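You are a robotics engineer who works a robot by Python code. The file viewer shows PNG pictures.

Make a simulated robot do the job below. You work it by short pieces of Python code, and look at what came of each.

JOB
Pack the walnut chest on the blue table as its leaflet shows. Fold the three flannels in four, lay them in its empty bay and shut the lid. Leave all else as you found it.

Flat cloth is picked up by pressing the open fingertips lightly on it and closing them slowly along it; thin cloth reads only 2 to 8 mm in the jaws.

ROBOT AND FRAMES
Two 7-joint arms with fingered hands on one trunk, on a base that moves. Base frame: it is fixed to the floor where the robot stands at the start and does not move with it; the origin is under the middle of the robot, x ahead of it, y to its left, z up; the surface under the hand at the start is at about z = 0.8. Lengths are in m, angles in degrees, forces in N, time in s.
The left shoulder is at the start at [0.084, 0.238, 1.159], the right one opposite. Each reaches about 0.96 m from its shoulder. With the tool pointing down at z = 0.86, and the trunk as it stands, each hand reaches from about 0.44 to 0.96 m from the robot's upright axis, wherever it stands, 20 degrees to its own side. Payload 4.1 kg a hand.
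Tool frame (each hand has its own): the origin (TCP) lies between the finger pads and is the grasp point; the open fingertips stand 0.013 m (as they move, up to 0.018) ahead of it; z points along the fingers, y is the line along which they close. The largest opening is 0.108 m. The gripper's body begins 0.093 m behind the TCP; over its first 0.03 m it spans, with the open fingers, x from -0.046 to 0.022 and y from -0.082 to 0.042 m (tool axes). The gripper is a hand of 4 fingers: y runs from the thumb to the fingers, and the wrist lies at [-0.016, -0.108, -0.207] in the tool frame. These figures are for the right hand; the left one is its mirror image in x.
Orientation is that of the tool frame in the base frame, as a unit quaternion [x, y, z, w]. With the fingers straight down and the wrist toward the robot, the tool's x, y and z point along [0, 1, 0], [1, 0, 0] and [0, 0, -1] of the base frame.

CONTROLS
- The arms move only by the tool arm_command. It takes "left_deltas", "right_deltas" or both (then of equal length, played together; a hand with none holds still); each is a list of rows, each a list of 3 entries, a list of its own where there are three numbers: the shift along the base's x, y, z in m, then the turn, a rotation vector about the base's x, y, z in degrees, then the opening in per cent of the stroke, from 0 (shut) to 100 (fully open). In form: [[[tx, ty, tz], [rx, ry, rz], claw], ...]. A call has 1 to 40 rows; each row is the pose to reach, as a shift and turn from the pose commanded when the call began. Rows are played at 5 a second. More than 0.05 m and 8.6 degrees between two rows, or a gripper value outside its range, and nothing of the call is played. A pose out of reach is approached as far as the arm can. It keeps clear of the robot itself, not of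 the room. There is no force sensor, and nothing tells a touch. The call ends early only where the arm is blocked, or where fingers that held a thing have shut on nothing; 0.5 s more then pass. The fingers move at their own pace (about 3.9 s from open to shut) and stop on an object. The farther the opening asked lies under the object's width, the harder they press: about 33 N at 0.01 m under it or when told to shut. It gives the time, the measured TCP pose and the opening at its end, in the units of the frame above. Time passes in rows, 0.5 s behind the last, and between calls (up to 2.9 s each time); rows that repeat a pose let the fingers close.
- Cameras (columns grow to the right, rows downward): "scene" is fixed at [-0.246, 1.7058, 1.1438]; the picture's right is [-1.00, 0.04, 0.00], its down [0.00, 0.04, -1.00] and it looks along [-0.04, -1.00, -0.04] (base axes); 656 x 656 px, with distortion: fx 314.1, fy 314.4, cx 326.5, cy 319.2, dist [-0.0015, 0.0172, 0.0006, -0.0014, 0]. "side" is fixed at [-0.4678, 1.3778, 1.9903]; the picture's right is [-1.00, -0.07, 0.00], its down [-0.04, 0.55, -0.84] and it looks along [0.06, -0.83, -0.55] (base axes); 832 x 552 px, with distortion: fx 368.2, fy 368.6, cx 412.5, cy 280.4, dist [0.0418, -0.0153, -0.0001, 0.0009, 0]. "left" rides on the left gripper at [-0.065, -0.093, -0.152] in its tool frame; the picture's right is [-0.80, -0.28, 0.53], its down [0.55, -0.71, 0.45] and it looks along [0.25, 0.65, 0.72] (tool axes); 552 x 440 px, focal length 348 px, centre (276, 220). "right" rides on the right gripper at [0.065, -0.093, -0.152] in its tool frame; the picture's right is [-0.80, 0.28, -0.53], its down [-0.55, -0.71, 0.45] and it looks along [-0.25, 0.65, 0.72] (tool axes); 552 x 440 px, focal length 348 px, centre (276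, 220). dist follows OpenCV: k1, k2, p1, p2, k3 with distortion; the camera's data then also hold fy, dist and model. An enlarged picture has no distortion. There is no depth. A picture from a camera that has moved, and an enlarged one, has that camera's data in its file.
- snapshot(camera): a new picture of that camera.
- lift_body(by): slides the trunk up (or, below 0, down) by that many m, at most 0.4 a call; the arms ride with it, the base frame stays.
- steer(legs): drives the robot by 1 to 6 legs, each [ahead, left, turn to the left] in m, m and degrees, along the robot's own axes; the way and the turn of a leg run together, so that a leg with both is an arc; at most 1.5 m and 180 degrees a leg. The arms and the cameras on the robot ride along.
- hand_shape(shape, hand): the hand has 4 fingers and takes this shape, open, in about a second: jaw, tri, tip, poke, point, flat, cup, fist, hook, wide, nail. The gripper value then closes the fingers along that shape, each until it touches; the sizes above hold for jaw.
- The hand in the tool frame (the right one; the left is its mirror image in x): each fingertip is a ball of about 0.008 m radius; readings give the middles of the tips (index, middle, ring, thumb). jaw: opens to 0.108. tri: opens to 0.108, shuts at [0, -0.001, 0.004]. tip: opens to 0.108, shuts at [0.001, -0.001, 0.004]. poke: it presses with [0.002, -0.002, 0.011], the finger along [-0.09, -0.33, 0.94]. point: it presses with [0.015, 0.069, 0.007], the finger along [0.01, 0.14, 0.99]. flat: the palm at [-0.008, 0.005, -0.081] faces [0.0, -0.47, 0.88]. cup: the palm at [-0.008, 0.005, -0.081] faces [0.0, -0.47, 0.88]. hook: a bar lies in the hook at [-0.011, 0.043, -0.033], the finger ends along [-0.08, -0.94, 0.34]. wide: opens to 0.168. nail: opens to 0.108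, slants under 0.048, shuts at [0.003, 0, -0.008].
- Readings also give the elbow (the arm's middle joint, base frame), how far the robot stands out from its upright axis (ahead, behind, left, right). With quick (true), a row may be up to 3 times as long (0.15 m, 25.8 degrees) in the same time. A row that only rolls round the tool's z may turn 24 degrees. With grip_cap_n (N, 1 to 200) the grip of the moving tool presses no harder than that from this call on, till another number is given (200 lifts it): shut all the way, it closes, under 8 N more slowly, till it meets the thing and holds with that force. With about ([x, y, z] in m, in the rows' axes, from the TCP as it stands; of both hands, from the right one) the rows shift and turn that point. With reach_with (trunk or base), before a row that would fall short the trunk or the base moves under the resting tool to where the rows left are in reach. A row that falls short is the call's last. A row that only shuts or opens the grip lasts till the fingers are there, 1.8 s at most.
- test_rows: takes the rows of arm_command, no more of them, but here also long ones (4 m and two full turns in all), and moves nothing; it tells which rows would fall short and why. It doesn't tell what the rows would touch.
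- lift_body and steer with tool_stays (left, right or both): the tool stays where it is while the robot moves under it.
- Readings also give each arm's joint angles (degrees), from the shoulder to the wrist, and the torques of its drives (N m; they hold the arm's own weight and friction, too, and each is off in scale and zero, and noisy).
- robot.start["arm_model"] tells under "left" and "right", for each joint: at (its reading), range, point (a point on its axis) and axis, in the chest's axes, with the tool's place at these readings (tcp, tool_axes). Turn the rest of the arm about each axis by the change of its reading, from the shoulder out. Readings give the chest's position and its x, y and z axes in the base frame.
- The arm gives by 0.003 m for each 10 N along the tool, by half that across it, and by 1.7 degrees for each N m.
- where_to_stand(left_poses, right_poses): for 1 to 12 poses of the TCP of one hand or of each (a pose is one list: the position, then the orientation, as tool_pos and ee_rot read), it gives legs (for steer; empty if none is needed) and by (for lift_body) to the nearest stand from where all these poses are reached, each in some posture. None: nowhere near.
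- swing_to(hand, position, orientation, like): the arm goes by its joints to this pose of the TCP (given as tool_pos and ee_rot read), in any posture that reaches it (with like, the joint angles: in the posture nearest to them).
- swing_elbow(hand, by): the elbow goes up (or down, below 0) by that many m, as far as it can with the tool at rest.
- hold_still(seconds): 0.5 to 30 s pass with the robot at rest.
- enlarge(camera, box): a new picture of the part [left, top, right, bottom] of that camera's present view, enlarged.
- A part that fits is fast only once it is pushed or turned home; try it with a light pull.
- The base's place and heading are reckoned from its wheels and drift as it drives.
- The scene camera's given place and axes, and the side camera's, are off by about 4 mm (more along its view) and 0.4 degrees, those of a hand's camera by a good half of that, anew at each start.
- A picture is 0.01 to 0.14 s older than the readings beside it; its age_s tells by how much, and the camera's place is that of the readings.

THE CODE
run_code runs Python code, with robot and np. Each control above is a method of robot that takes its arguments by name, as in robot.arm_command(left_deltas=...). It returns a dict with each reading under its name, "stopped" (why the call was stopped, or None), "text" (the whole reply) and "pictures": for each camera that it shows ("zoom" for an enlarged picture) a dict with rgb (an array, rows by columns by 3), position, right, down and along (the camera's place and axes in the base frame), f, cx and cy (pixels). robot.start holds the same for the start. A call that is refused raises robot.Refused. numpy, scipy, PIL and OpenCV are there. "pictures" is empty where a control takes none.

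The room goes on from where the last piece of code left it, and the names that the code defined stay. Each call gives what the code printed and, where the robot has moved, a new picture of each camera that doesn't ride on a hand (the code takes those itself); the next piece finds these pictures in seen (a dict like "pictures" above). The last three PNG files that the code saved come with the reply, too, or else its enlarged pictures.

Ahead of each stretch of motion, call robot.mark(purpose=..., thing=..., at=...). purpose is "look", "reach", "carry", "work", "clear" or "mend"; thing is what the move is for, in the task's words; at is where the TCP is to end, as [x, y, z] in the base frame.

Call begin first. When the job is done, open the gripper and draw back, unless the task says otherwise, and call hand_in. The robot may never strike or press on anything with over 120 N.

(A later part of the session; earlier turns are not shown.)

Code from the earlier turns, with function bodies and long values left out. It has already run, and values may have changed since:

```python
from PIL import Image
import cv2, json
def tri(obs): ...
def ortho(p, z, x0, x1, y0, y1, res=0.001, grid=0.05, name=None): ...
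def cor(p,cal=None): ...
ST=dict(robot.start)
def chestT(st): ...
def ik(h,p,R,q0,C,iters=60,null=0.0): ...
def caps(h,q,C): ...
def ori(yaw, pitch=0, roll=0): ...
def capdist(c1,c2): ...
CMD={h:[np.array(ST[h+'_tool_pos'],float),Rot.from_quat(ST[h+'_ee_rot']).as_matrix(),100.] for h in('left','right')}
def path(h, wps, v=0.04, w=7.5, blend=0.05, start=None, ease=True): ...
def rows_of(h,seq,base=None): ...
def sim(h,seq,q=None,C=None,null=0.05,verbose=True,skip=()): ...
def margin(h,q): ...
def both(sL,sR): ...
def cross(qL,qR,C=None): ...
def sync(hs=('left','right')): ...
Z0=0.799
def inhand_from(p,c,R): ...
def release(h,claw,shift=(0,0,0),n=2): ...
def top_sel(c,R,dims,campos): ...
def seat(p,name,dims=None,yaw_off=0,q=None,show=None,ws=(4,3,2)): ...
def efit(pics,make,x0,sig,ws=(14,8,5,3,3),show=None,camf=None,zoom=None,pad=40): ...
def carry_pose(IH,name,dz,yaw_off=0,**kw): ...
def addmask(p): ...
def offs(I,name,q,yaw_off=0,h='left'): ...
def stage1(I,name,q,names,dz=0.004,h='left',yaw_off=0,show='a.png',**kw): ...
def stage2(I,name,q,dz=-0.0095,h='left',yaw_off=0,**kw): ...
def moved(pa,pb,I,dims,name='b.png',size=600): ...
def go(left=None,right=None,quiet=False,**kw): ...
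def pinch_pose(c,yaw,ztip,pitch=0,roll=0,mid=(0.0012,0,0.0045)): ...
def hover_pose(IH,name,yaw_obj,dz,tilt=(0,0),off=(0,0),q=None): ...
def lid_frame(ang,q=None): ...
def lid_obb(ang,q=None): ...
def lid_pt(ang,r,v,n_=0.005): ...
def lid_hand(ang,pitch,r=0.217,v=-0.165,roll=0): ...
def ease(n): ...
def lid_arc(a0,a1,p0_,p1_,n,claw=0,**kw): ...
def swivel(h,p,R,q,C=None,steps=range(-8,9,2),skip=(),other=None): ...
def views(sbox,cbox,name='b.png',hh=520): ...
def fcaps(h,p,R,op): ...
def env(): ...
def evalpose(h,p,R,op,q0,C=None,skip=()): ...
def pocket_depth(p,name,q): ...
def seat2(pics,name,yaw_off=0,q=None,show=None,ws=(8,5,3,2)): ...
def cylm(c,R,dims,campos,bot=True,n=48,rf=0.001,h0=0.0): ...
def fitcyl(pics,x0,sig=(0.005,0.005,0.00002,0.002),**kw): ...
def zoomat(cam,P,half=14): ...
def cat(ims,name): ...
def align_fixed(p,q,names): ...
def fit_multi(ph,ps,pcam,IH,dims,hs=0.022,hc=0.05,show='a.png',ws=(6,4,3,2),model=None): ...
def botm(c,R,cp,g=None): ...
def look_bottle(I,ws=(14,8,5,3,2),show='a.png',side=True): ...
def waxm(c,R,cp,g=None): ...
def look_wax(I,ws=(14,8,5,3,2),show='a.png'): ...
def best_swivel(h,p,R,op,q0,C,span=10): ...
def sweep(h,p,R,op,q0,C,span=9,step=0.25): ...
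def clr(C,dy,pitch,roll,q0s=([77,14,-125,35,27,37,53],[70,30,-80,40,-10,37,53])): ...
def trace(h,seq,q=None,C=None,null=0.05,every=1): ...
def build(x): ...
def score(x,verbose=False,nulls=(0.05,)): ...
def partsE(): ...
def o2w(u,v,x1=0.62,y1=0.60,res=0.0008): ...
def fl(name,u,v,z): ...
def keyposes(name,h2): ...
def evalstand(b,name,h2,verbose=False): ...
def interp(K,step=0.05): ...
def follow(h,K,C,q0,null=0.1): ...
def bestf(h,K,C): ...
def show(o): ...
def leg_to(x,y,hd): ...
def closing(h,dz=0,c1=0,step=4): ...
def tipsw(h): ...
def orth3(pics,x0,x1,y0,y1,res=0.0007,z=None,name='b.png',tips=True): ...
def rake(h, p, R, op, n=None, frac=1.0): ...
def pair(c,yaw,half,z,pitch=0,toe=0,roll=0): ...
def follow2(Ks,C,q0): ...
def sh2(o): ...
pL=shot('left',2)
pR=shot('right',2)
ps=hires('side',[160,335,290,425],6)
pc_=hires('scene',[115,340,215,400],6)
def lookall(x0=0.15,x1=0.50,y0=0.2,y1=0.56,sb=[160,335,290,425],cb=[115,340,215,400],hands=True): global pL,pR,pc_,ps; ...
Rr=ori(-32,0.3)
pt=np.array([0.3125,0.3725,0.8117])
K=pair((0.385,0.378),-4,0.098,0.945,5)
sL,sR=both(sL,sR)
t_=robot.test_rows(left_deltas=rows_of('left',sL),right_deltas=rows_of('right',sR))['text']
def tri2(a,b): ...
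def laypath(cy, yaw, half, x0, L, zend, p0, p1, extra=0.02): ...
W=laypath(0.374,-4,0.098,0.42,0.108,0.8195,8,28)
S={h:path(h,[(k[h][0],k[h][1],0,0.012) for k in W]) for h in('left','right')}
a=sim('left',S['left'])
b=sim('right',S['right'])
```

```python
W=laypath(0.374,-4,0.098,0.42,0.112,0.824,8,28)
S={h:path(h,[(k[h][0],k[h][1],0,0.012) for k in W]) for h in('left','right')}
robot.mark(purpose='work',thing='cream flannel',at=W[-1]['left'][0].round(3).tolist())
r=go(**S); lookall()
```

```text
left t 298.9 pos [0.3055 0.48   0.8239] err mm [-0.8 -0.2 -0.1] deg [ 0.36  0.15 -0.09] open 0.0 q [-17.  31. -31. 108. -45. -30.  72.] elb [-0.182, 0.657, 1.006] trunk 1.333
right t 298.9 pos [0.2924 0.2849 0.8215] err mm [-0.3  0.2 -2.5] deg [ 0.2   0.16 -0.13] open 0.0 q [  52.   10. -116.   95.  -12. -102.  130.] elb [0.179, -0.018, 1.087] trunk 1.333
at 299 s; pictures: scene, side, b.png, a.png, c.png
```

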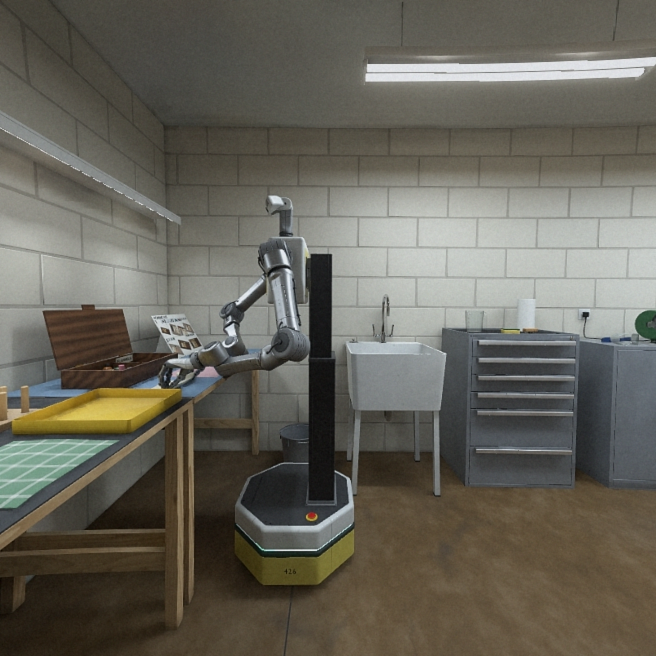

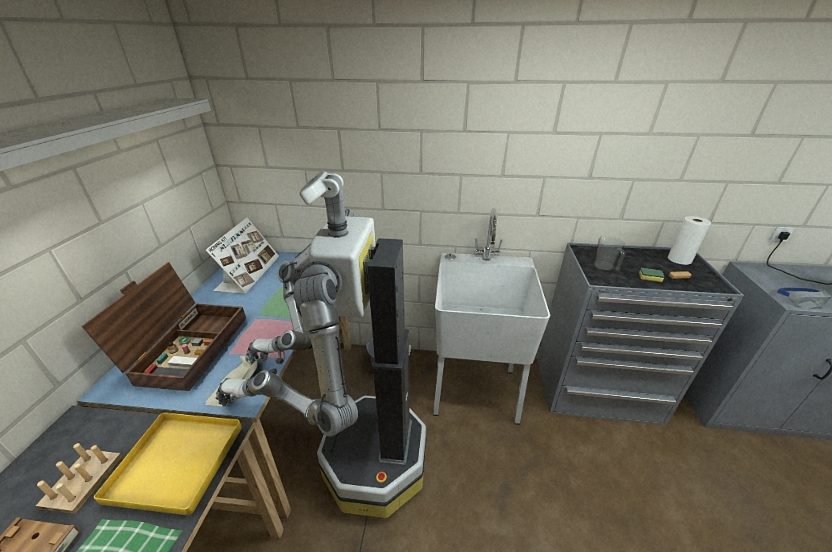

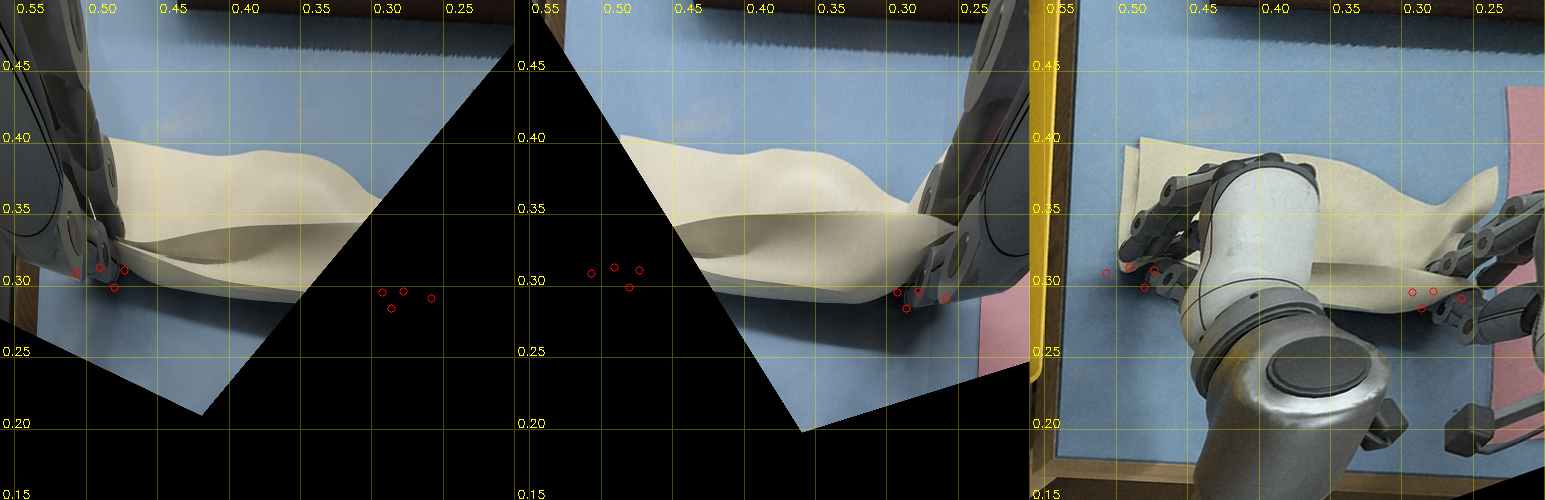

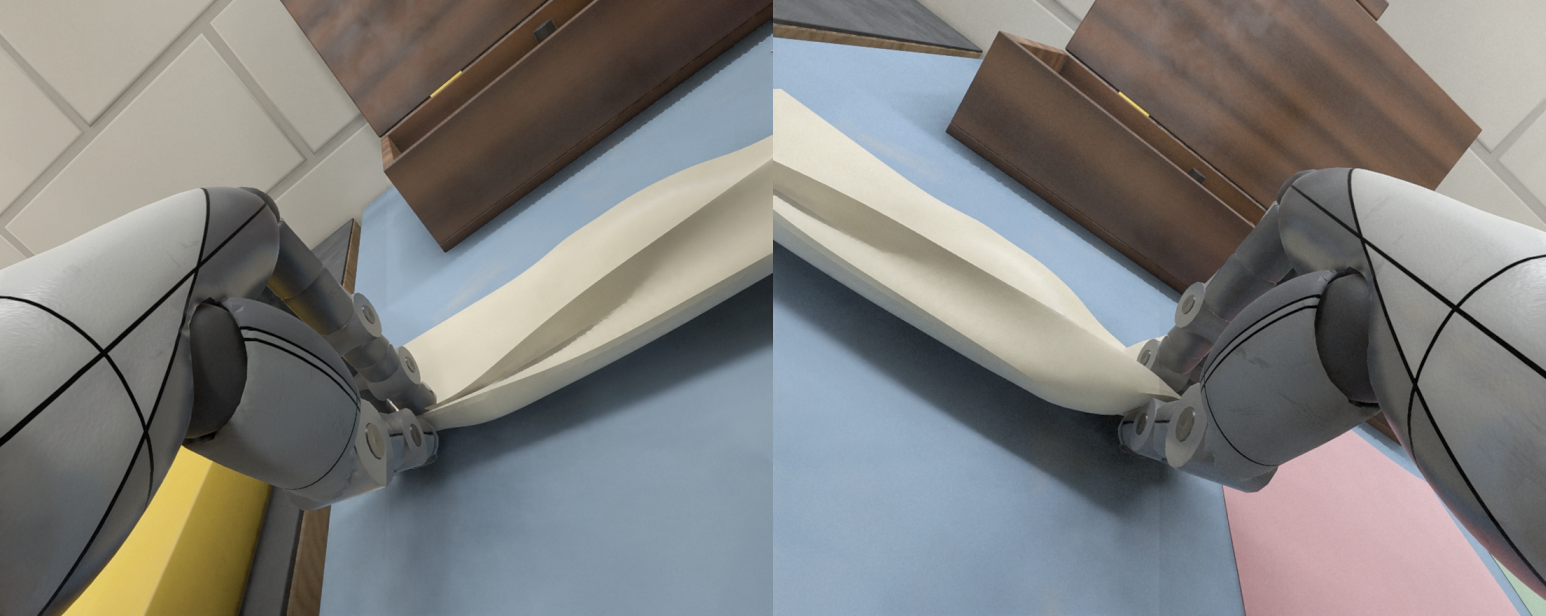

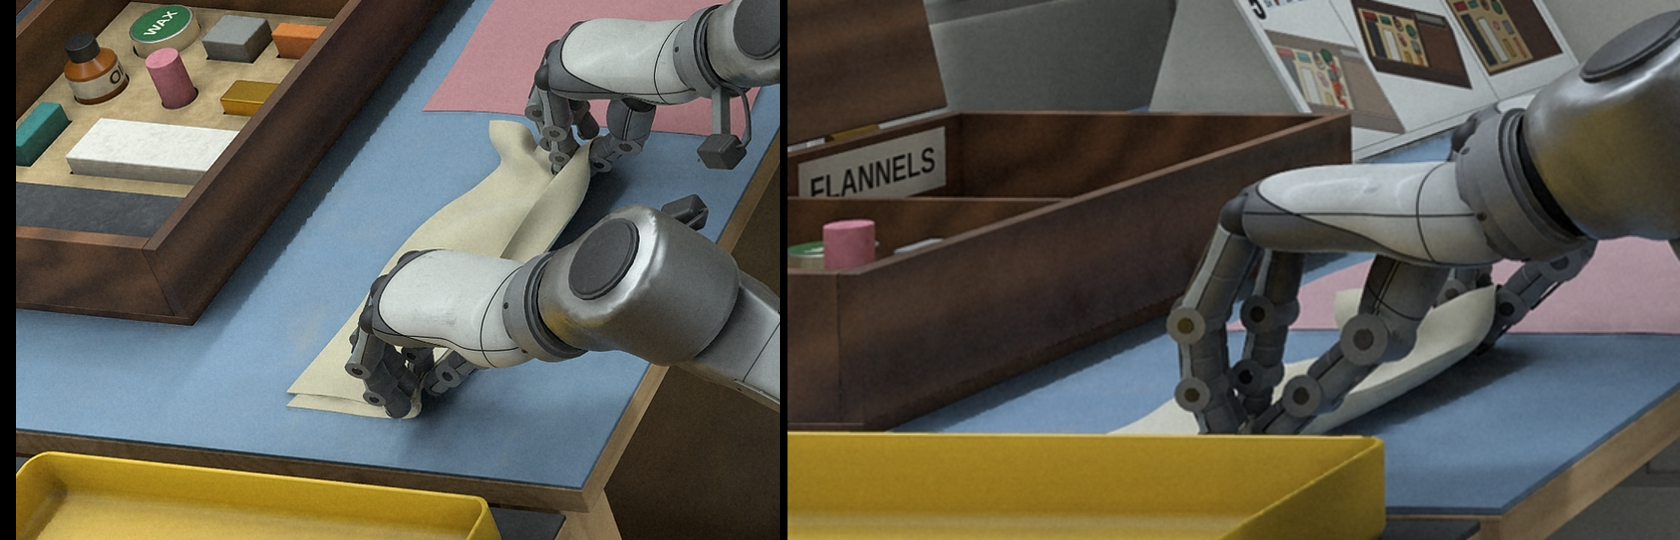

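```python
sync(); CMD['left'][2]=0; CMD['right'][2]=0
def letgo(h,op=40,n=8,dz=0.007,back=0.016):
    p,R,_=CMD[h]; d=R[:,1].copy(); d[2]=0; d/=np.linalg.norm(d)
    return [(p-d*back*(k+1)/n+np.array([0,0,dz*min(1,(k+1)/(n-2))]),R,op) for k in range(n)]
S={}
for h,tgt,Rt in(('left',(0.30,0.485,0.92),ori(-50,5)),('right',(0.33,0.27,0.92),ori(45,5))):
    s=letgo(h); p1=s[-1][0]
    S[h]=s+path(h,[(p1+[-0.018,0,0.03],s[-1][1],50,0.012),(tgt,Rt,72,0.02)],start=s[-1])
S['left'],S['right']=both(S['left'],S['right'])
a=sim('left',S['left']); b=sim('right',S['right']); print(cross(a,b),min(margin('left',q) for q in a),min(margin('right',q) for q in b))
robot.mark(purpose='clear',thing='cream flannel',at=[0.30,0.485,0.92])
r=go(**S); lookall()
```

```text
left 21 rows ikerr 0.0 q [ 31.  80. -76. 126.  23. -22.  40.] elbow [0.04 0.83 1.27] {'table': (0.001, 'th', 0), 'tray': (0.025, 'fr', 0)}
right 21 rows ikerr 0.0 q [ 45.  31. -77. 115.  18. -60.  50.] elbow [ 0.15 -0.16  1.11] {'table': (-0.002, 'th', 0)}
(np.float64(0.023207551410074707), 'cam', 'cam', 0) 17.58939158798956 14.83015887808318
left t 303.4 pos [0.3002 0.4858 0.9202] err mm [0.2 0.8 0.2] deg [-0.19  0.18  0.27] open 0.0764 q [ 30.  80. -73. 128.  24. -23.  40.] elb [0.034, 0.827, 1.269] trunk 1.333
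right t 303.4 pos [0.3303 0.2699 0.9204] err mm [ 0.3 -0.1  0.4] deg [-0.2  -0.08  0.03] open 0.0775 q [  75.   35. -111.  114.    7.  -45.   93.] elb [0.247, -0.135, 1.27] trunk 1.333
at 303 s; pictures: scene, side, b.png, a.png, c.png
```

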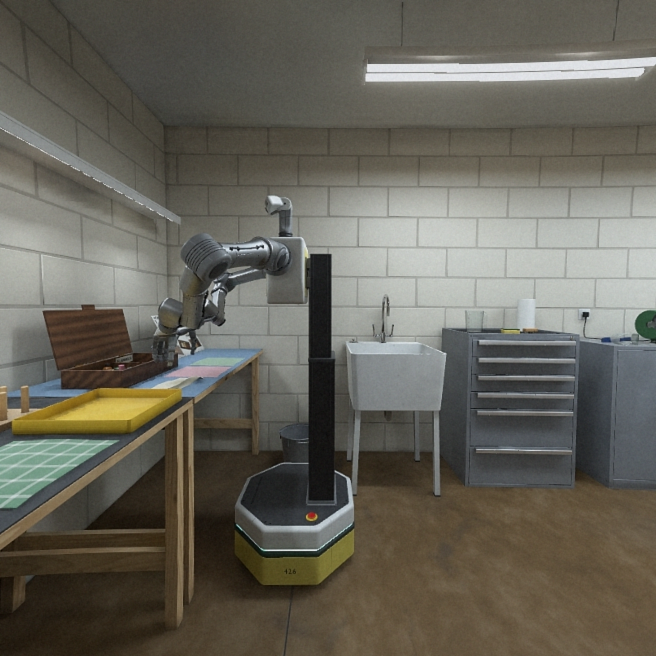

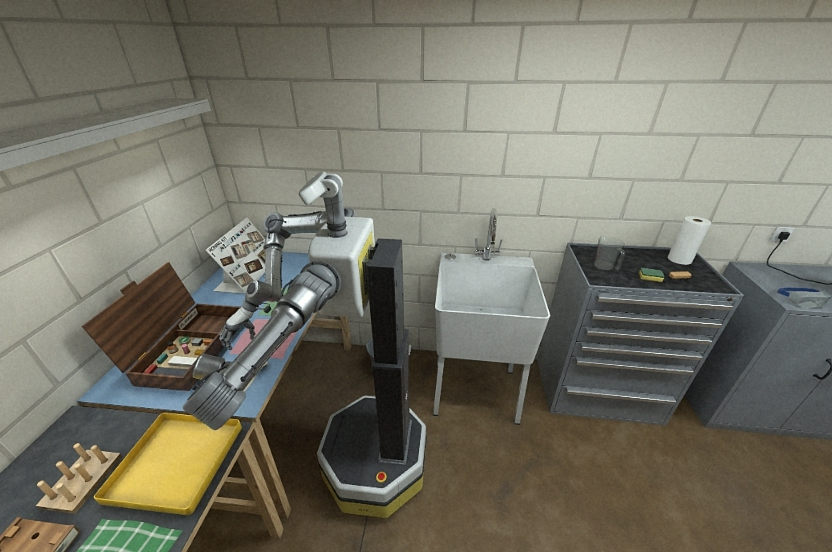

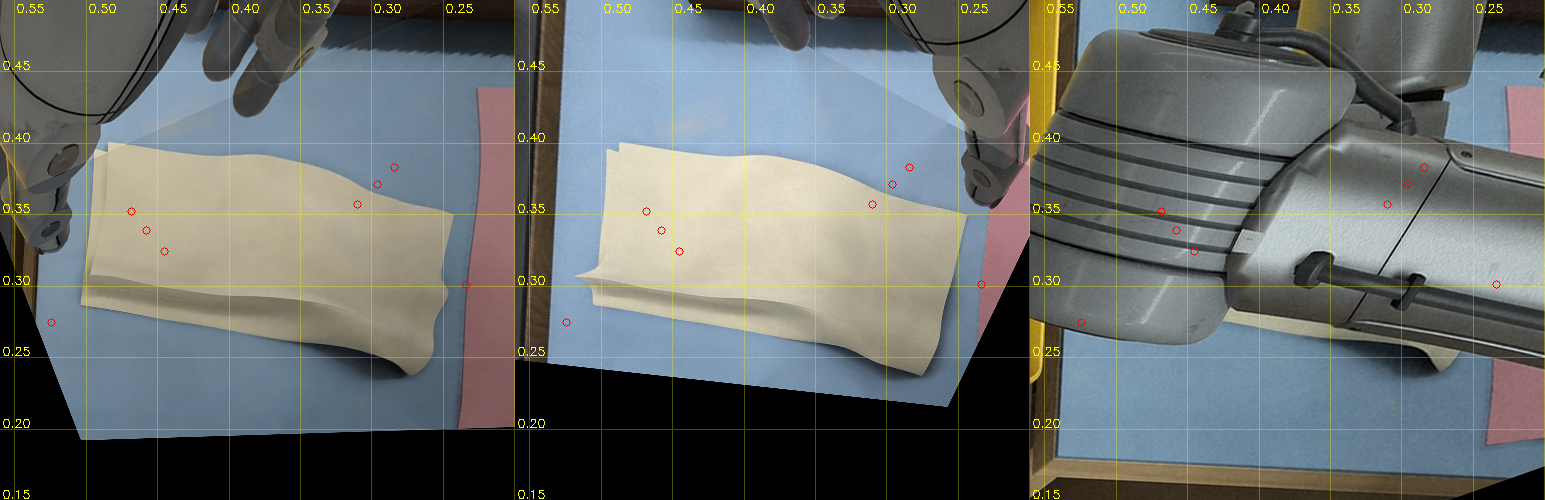

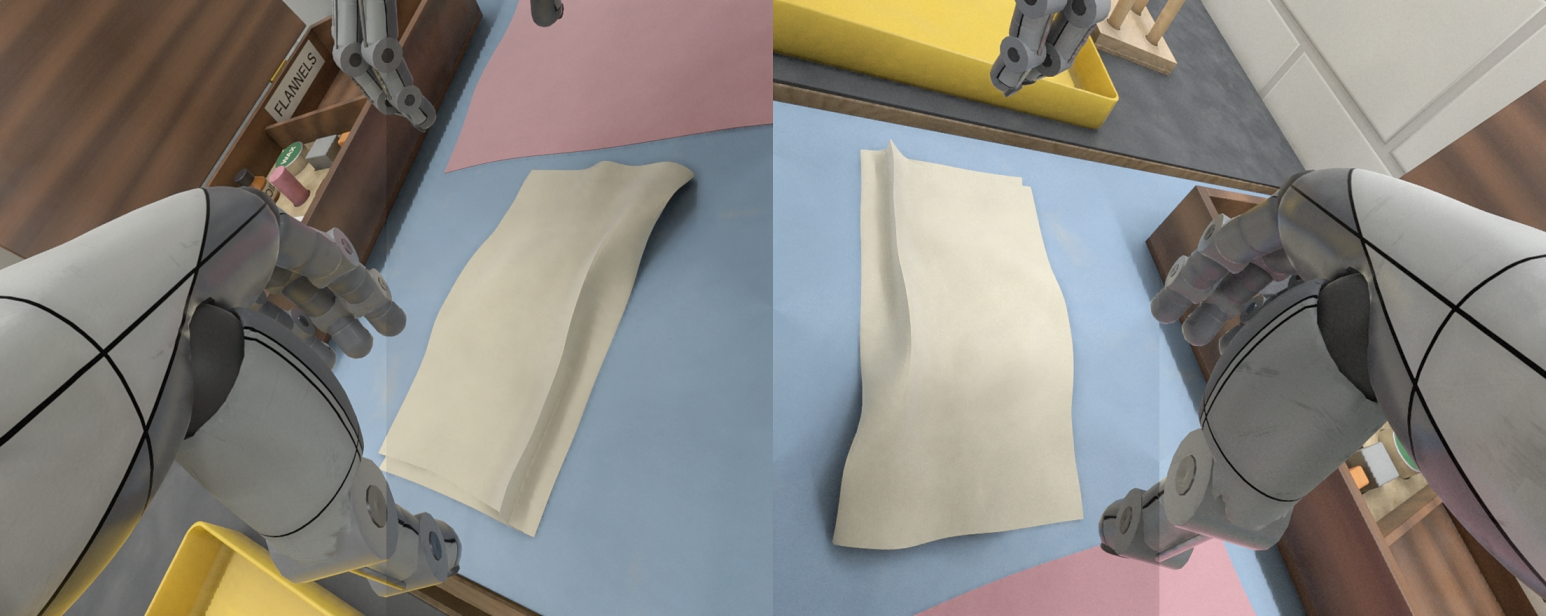

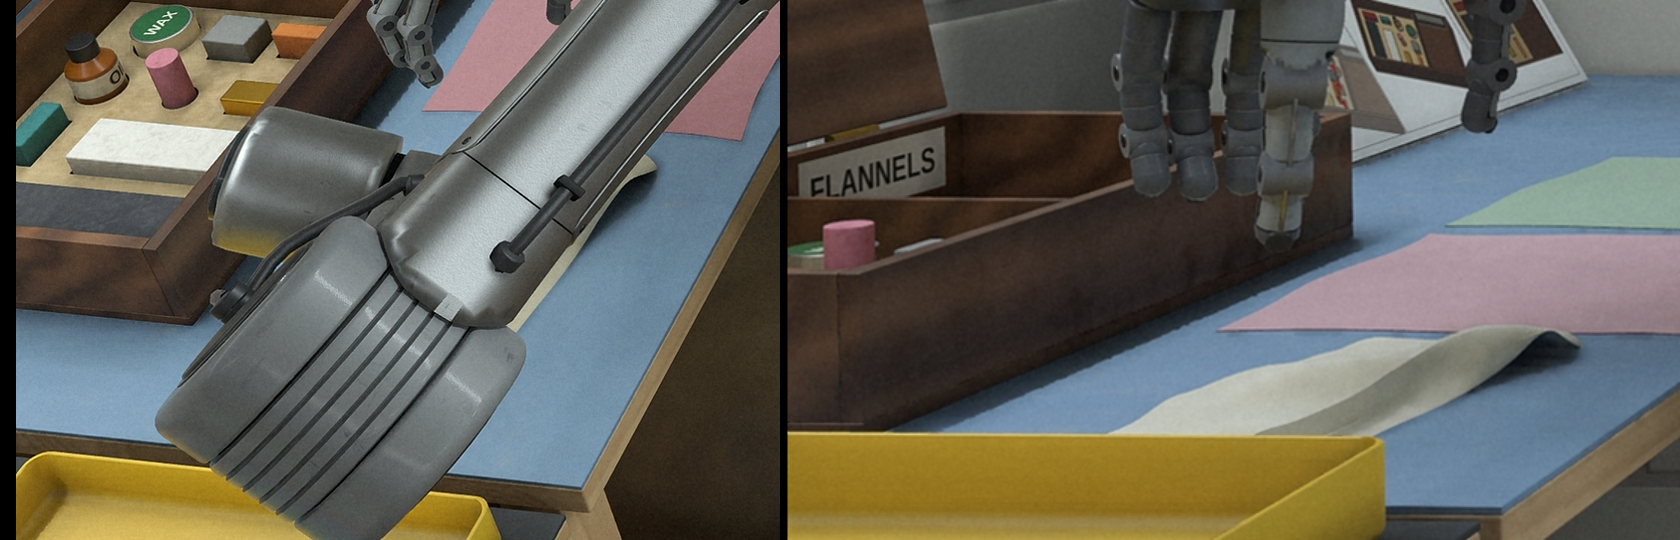

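```python
zr=robot.enlarge(camera='right',box=[30,230,250,410])['pictures']['zoom']['rgb']; zl=robot.enlarge(camera='left',box=[310,90,510,250])['pictures']['zoom']['rgb']
def enh(a,lo=1,hi=99.5):
    a=a.astype(np.float32); l,h=np.percentile(a,[lo,hi]); return np.clip((a-l)/(h-l)*255,0,255).astype(np.uint8)
Image.fromarray(np.concatenate([enh(zl),enh(zr)],1)).resize((1600,int(1600*zl.shape[0]/(2*zl.shape[1])))).save('a.png')
a=ortho(cor(pL),Z0+0.004,0.21,0.42,0.22,0.52,res=0.0004,grid=0); b=ortho(cor(pR),Z0+0.004,0.21,0.42,0.22,0.52,res=0.0004,grid=0)
g=lambda a:np.clip((cv2.cvtColor(a,cv2.COLOR_RGB2GRAY).astype(float)-np.median(cv2.cvtColor(a,cv2.COLOR_RGB2GRAY)[200:300,200:500]))*6+160,0,255).astype(np.uint8)
Image.fromarray(np.concatenate([g(a),g(b)],1)).save('b.png')
```

```text
at 303 s; pictures: a.png, b.png
```

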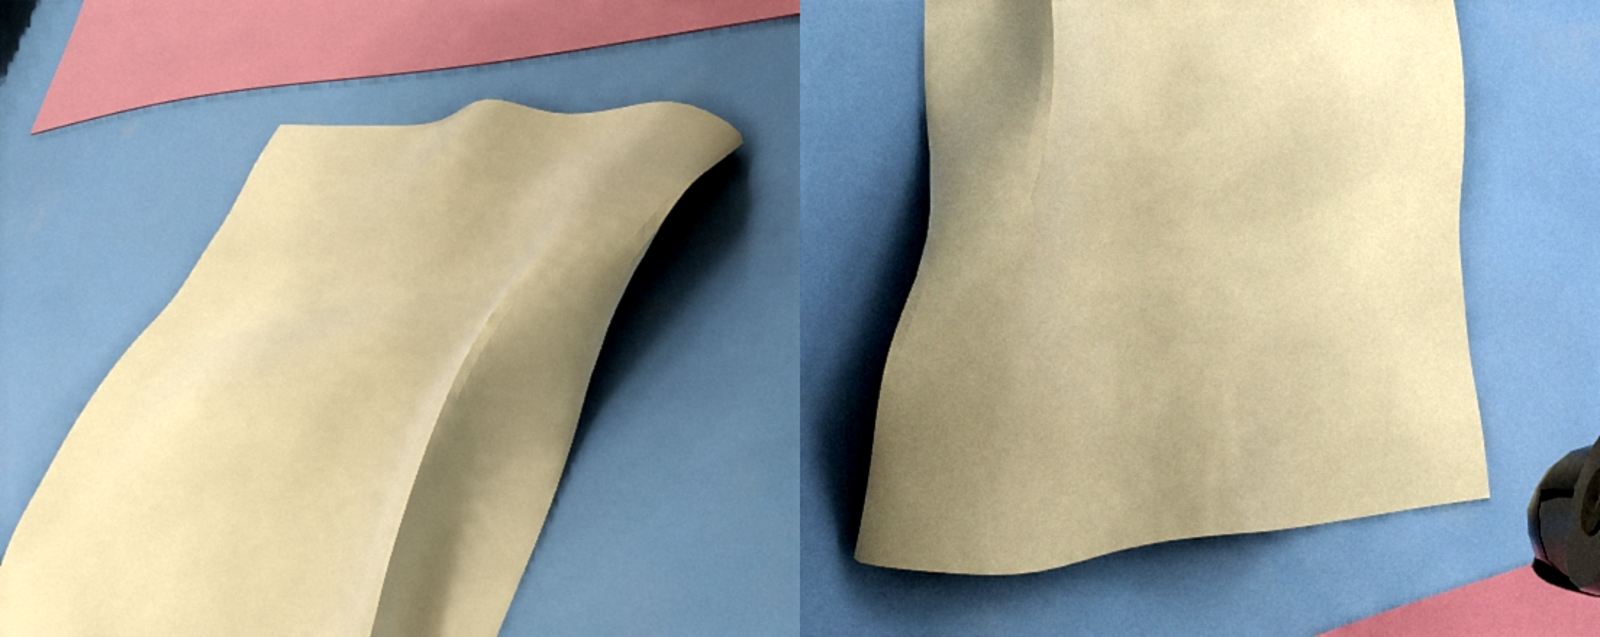

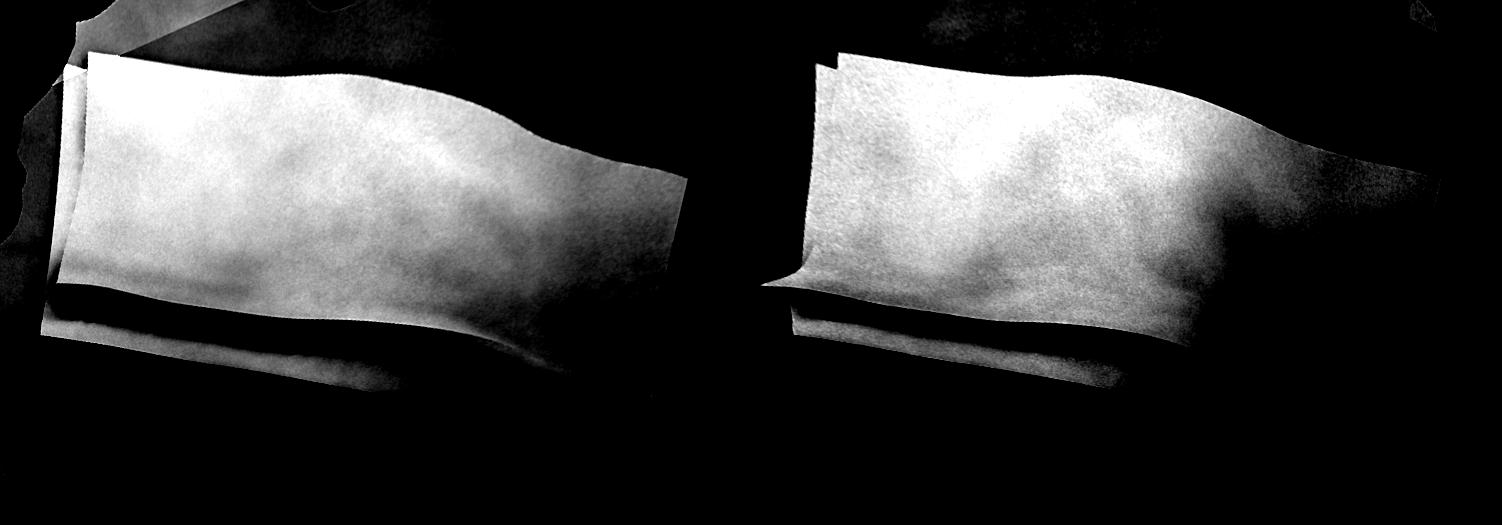

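```python
C=chestT(ST); qL=np.radians(ST['left_joint angles']); qR=np.radians(ST['right_joint angles'])
def facing(c,ax,half,z,near='right',pitch=0,rn=0,rf=0,p0=0.):
    # ax: azimuth from the near pinch to the far one; pitch>0 leans both hands toward +y; rn, rf: lean apart
    a=np.radians(ax); d=np.array([np.cos(a),np.sin(a)]); c=np.array(c[:2],float); o={}
    for h,s in(('left',1),('right',-1)):
        nr=(h==near); lean=rn if nr else -rf
        o[h]=(np.r_[c+(-half if nr else half)*d,z],ori(ax-90*s,p0+pitch*s,lean*s))
    return o
def handcross(K,op,C=None,q=None):
    C=C or chestT(ST); cs={}
    for h in K:
        qq,e=ik(h,K[h][0],K[h][1],(q or {}).get(h,np.radians(ST[h+'_joint angles'])),C,iters=60,null=0.05); cs[h]=caps(h,qq,C); cs[h].update(fcaps(h,K[h][0],K[h][1],op))
    return capdist(cs['left'],cs['right'])
for near in('right','left'):
  for half,rn,rf in((0.042,0,0),(0.042,4,4),(0.042,8,2),(0.04,14,0),(0.04,20,0)):
    K=facing((0.324,0.376),-10,half,0.83,near,0,rn,rf)
    S={h:path(h,[(K[h][0]+[0,0.06 if h=='left' else -0.06,0.05],K[h][1],58),(K[h][0],K[h][1],58,0.02)]) for h in K}; sL,sR=both(S['left'],S['right'])
    print(near,half,rn,rf,K[near][1][:,2].round(2),handcross(K,0.063),robot.test_rows(left_deltas=rows_of('left',sL),right_deltas=rows_of('right',sR))['text'].split('\nleft fing')[0][:260])
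Image.fromarray(pc_['rgb'][:20,:20]).save('a.png')
```

```text
right 0.042 0 0 [ 0.  0. -1.] (np.float64(0.007652115247141399), 'palm1', 'palm2') every row is in reach
right 0.042 4 4 [ 0.07 -0.01 -1.  ] (np.float64(0.022559691994069837), 'palm1', 'palm2') every row is in reach
right 0.042 8 2 [ 0.14 -0.02 -0.99] (np.float64(0.026322206158917023), 'palm1', 'palm2') every row is in reach
right 0.04 14 0 [ 0.24 -0.04 -0.97] (np.float64(0.029052286105694995), 'palm1', 'palm2') every row is in reach
right 0.04 20 0 [ 0.34 -0.06 -0.94] (np.float64(0.037466656155537716), 'th2', 'fr') every row is in reach
left 0.042 0 0 [ 0.  0. -1.] (np.float64(0.00767737768771895), 'palm2', 'palm1') every row is in reach
left 0.042 4 4 [ 0.07 -0.01 -1.  ] (np.float64(0.02257069556199068), 'palm2', 'palm1') every row is in reach
left 0.042 8 2 [ 0.14 -0.02 -0.99] (np.float64(0.026329318768365088), 'palm2', 'palm1') every row is in reach
left 0.04 14 0 [ 0.24 -0.04 -0.97] (np.float64(0.029060386463753893), 'palm2', 'palm1') every row is in reach
left 0.04 20 0 [ 0.34 -0.06 -0.94] (np.float64(0.03746665615553771), 'fr', 'th2') every row is in reach
at 303 s; pictures: scene, side, a.png
```

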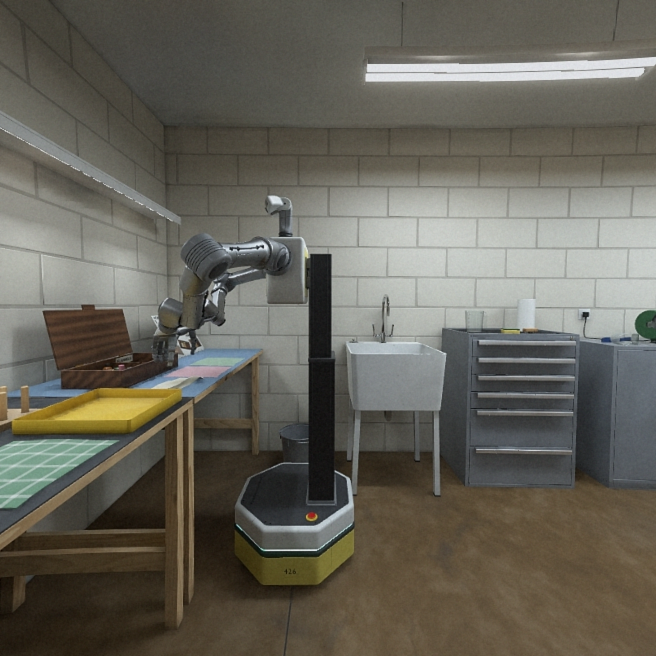

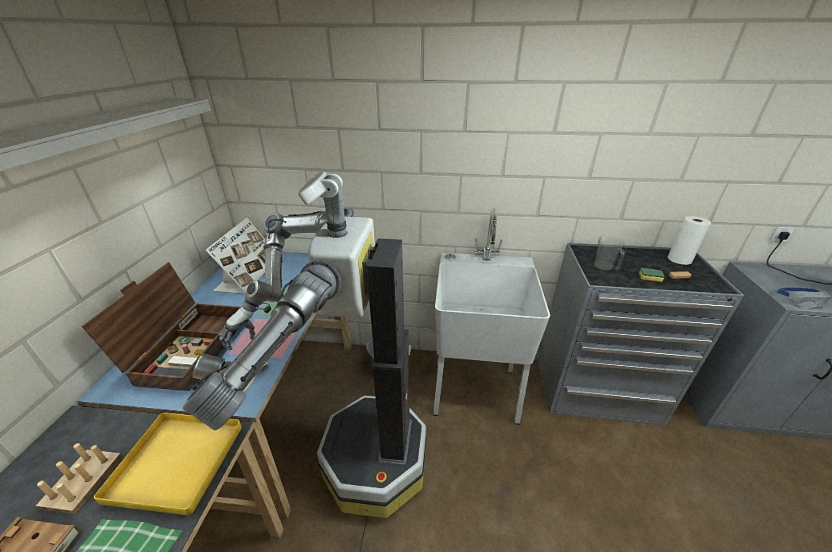

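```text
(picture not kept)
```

```python
K=facing((0.324,0.376),-10,0.040,0.813,'right',0,5,2,p0=0.0); OP=62
S={}
for h,s in(('left',1),('right',-1)):
    p,R=K[h]; S[h]=path(h,[(p+[0.005*s,0.06*s,0.075],R,OP,0.02),(p+[0,0.005*s,0.035],R,OP,0.02),(p+[0,0,0.012],R,OP,0.015),(p,R,OP,0.005)])
sL,sR=both(S['left'],S['right']); a=sim('left',sL); b=sim('right',sR); print(len(S['left']),len(S['right']),cross(a,b),min(margin('left',q) for q in a),min(margin('right',q) for q in b))
def fcross(sL,sR,a,b,C=None):
    C=C or chestT(ST); o=[]
    for i,(l,r_,qa,qb) in enumerate(zip(sL,sR,a,b)):
        A=caps('left',qa,C); A.update(fcaps('left',l[0],l[1],l[2]*0.00108)); B=caps('right',qb,C); B.update(fcaps('right',r_[0],r_[1],r_[2]*0.00108)); o.append(capdist(A,B)+(i,))
    return min(o)
fc=fcross(sL,sR,a,b); print(fc)
t_=robot.test_rows(left_deltas=rows_of('left',sL),right_deltas=rows_of('right',sR))['text']; print(t_[:100])
if t_.startswith('every row') and fc[0]>0.008:
    robot.mark(purpose='reach',thing='cream flannel',at=K['left'][0].round(3).tolist())
    r=go(left=sL,right=sR); print(tipsw('left').round(4)); print(tipsw('right').round(4)); lookall()
```

```text
left 17 rows ikerr 0.0001 q [  67.   46. -118.   78.  -18.   30.   69.] elbow [0.24 0.65 1.25] {'table': (0.0, 'fm', 16)}
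right 17 rows ikerr 0.0 q [  64.   15. -106.   93.   27.  -31.   41.] elbow [ 0.23 -0.03  1.16] {'table': (0.0, 'fi', 14)}
17 15 (np.float64(0.014570771167749633), 'palm1', 'palm2', 9) 1.33123991970472 30.709797727181652
(np.float64(0.01203040615993493), 'fi2', 'palm2', 8)
every row is in reach
left fingertips at the last pose, as now bent (base frame): [[0.347, 0.325, 0.
left t 307.3 pos [0.3639 0.3686 0.814 ] err mm [ 0.5 -0.5  1. ] deg [-0.4   0.11  0.02] open 0.0668 q [  78.   42. -136.   86.   18.   24.   41.] elb [0.27, 0.614, 1.301] trunk 1.335
right t 307.3 pos [0.2844 0.383  0.8136] err mm [-0.2  0.1  0.6] deg [0.11 0.28 0.25] open 0.067 q [  76.   12. -121.   90.    9.  -20.   74.] elb [0.259, 0.005, 1.228] trunk 1.335
[[0.3479 0.3298 0.8106]
 [0.3662 0.3265 0.8099]
 [0.3839 0.3227 0.8133]
 [0.3744 0.4074 0.8099]]
[[0.2831 0.4247 0.8096]
 [0.3019 0.4207 0.8108]
 [0.3191 0.4201 0.8161]
 [0.282  0.342  0.8108]]
at 307 s; pictures: scene, side, b.png, a.png, c.png
```

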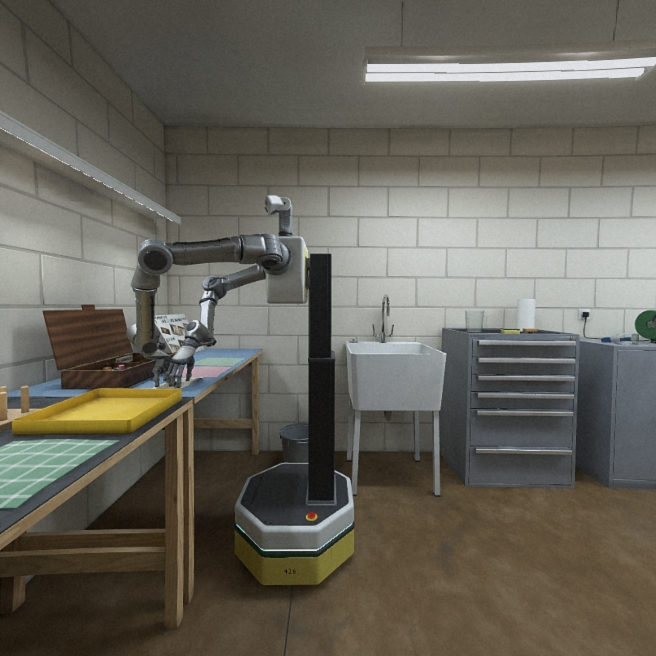

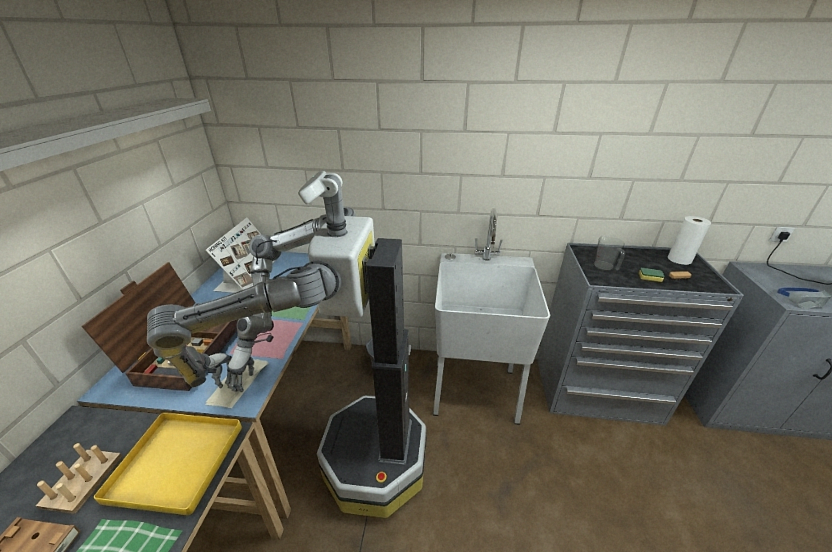

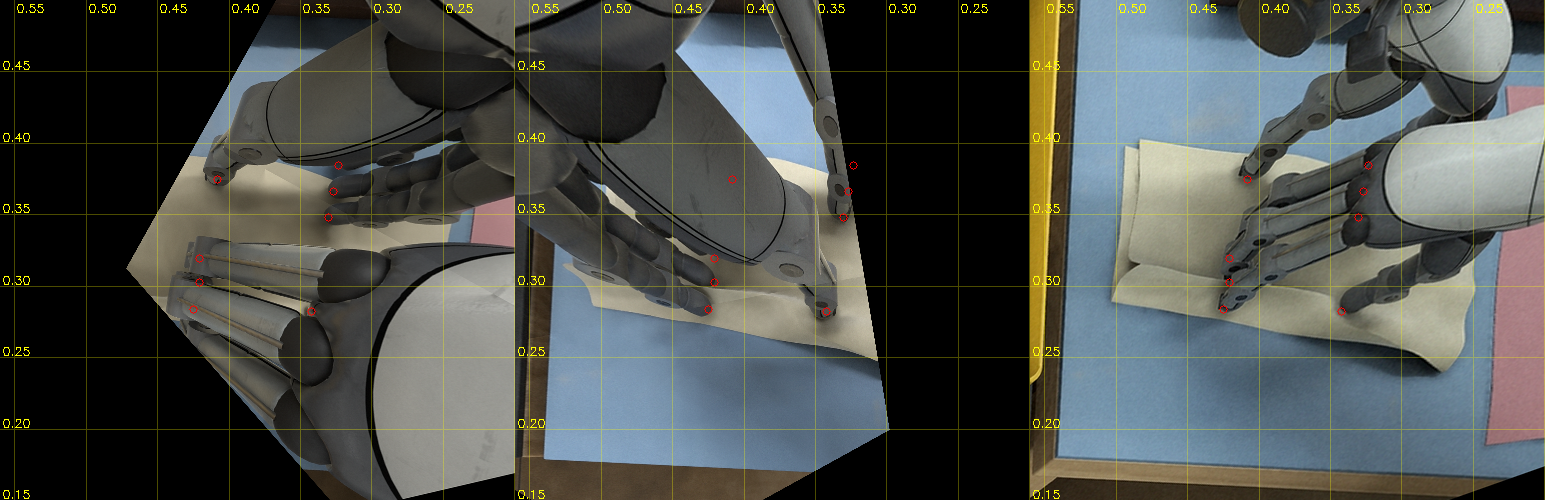

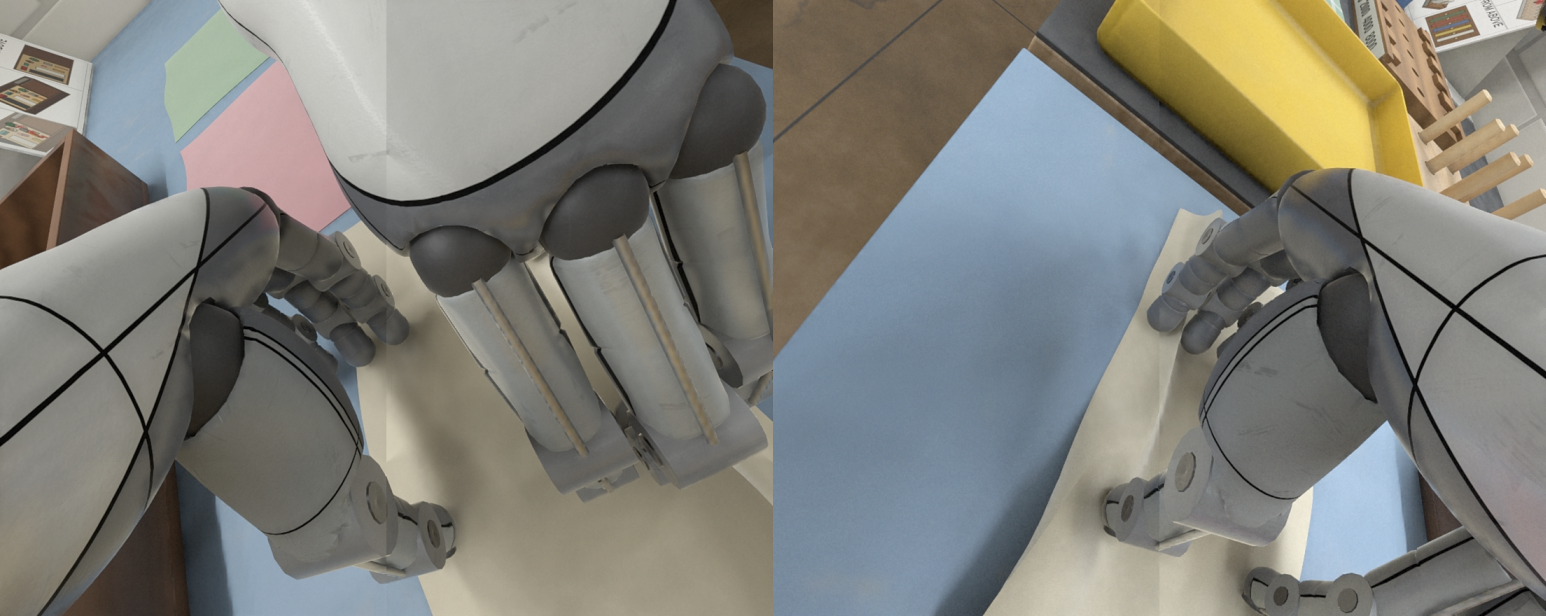

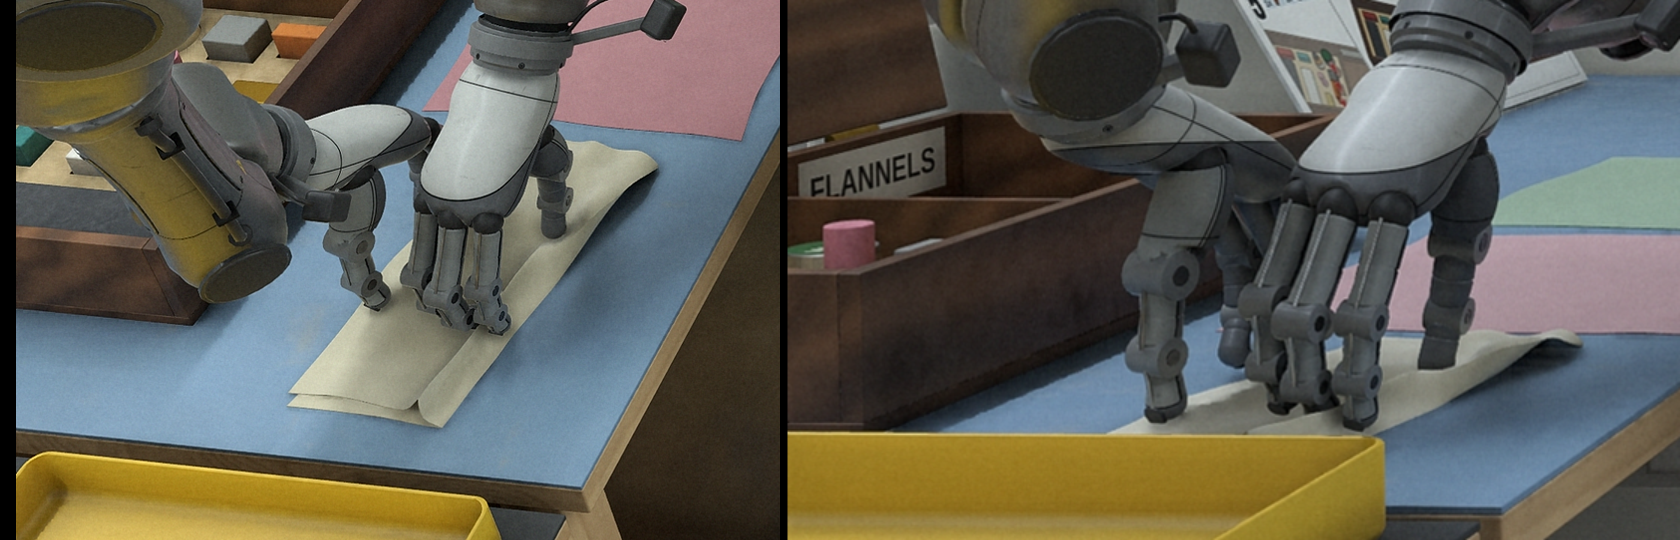

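```python
robot.mark(purpose='work',thing='cream flannel',at=K['left'][0].round(3).tolist())
S={h:[(CMD[h][0]+[0,0,-0.0013],CMD[h][1],OP)]+[(CMD[h][0]+[0,0,-0.0013],CMD[h][1],0)]*2 for h in('left','right')}
r=go(**S); print(tipsw('left').round(4)); print(tipsw('right').round(4)); lookall()
```

```text
left t 311.8 pos [0.3631 0.3686 0.8144] err mm [-0.3 -0.5  2.7] deg [-0.28  0.1   0.14] open 0.0 q [  78.   42. -136.   86.   18.   24.   41.] elb [0.27, 0.613, 1.302] trunk 1.335
right t 311.8 pos [0.2852 0.3828 0.8145] err mm [ 0.6 -0.1  2.8] deg [-0.03  0.05  0.23] open 0.0 q [  76.   12. -121.   89.    9.  -20.   74.] elb [0.26, 0.006, 1.229] trunk 1.335
[[0.3532 0.3658 0.8092]
 [0.3727 0.3655 0.8108]
 [0.3906 0.3641 0.8136]
 [0.3642 0.3775 0.8112]]
[[0.2786 0.3892 0.8094]
 [0.2962 0.3841 0.8101]
 [0.3133 0.3782 0.816 ]
 [0.2838 0.3711 0.8101]]
at 312 s; pictures: scene, side, b.png, a.png, c.png
```

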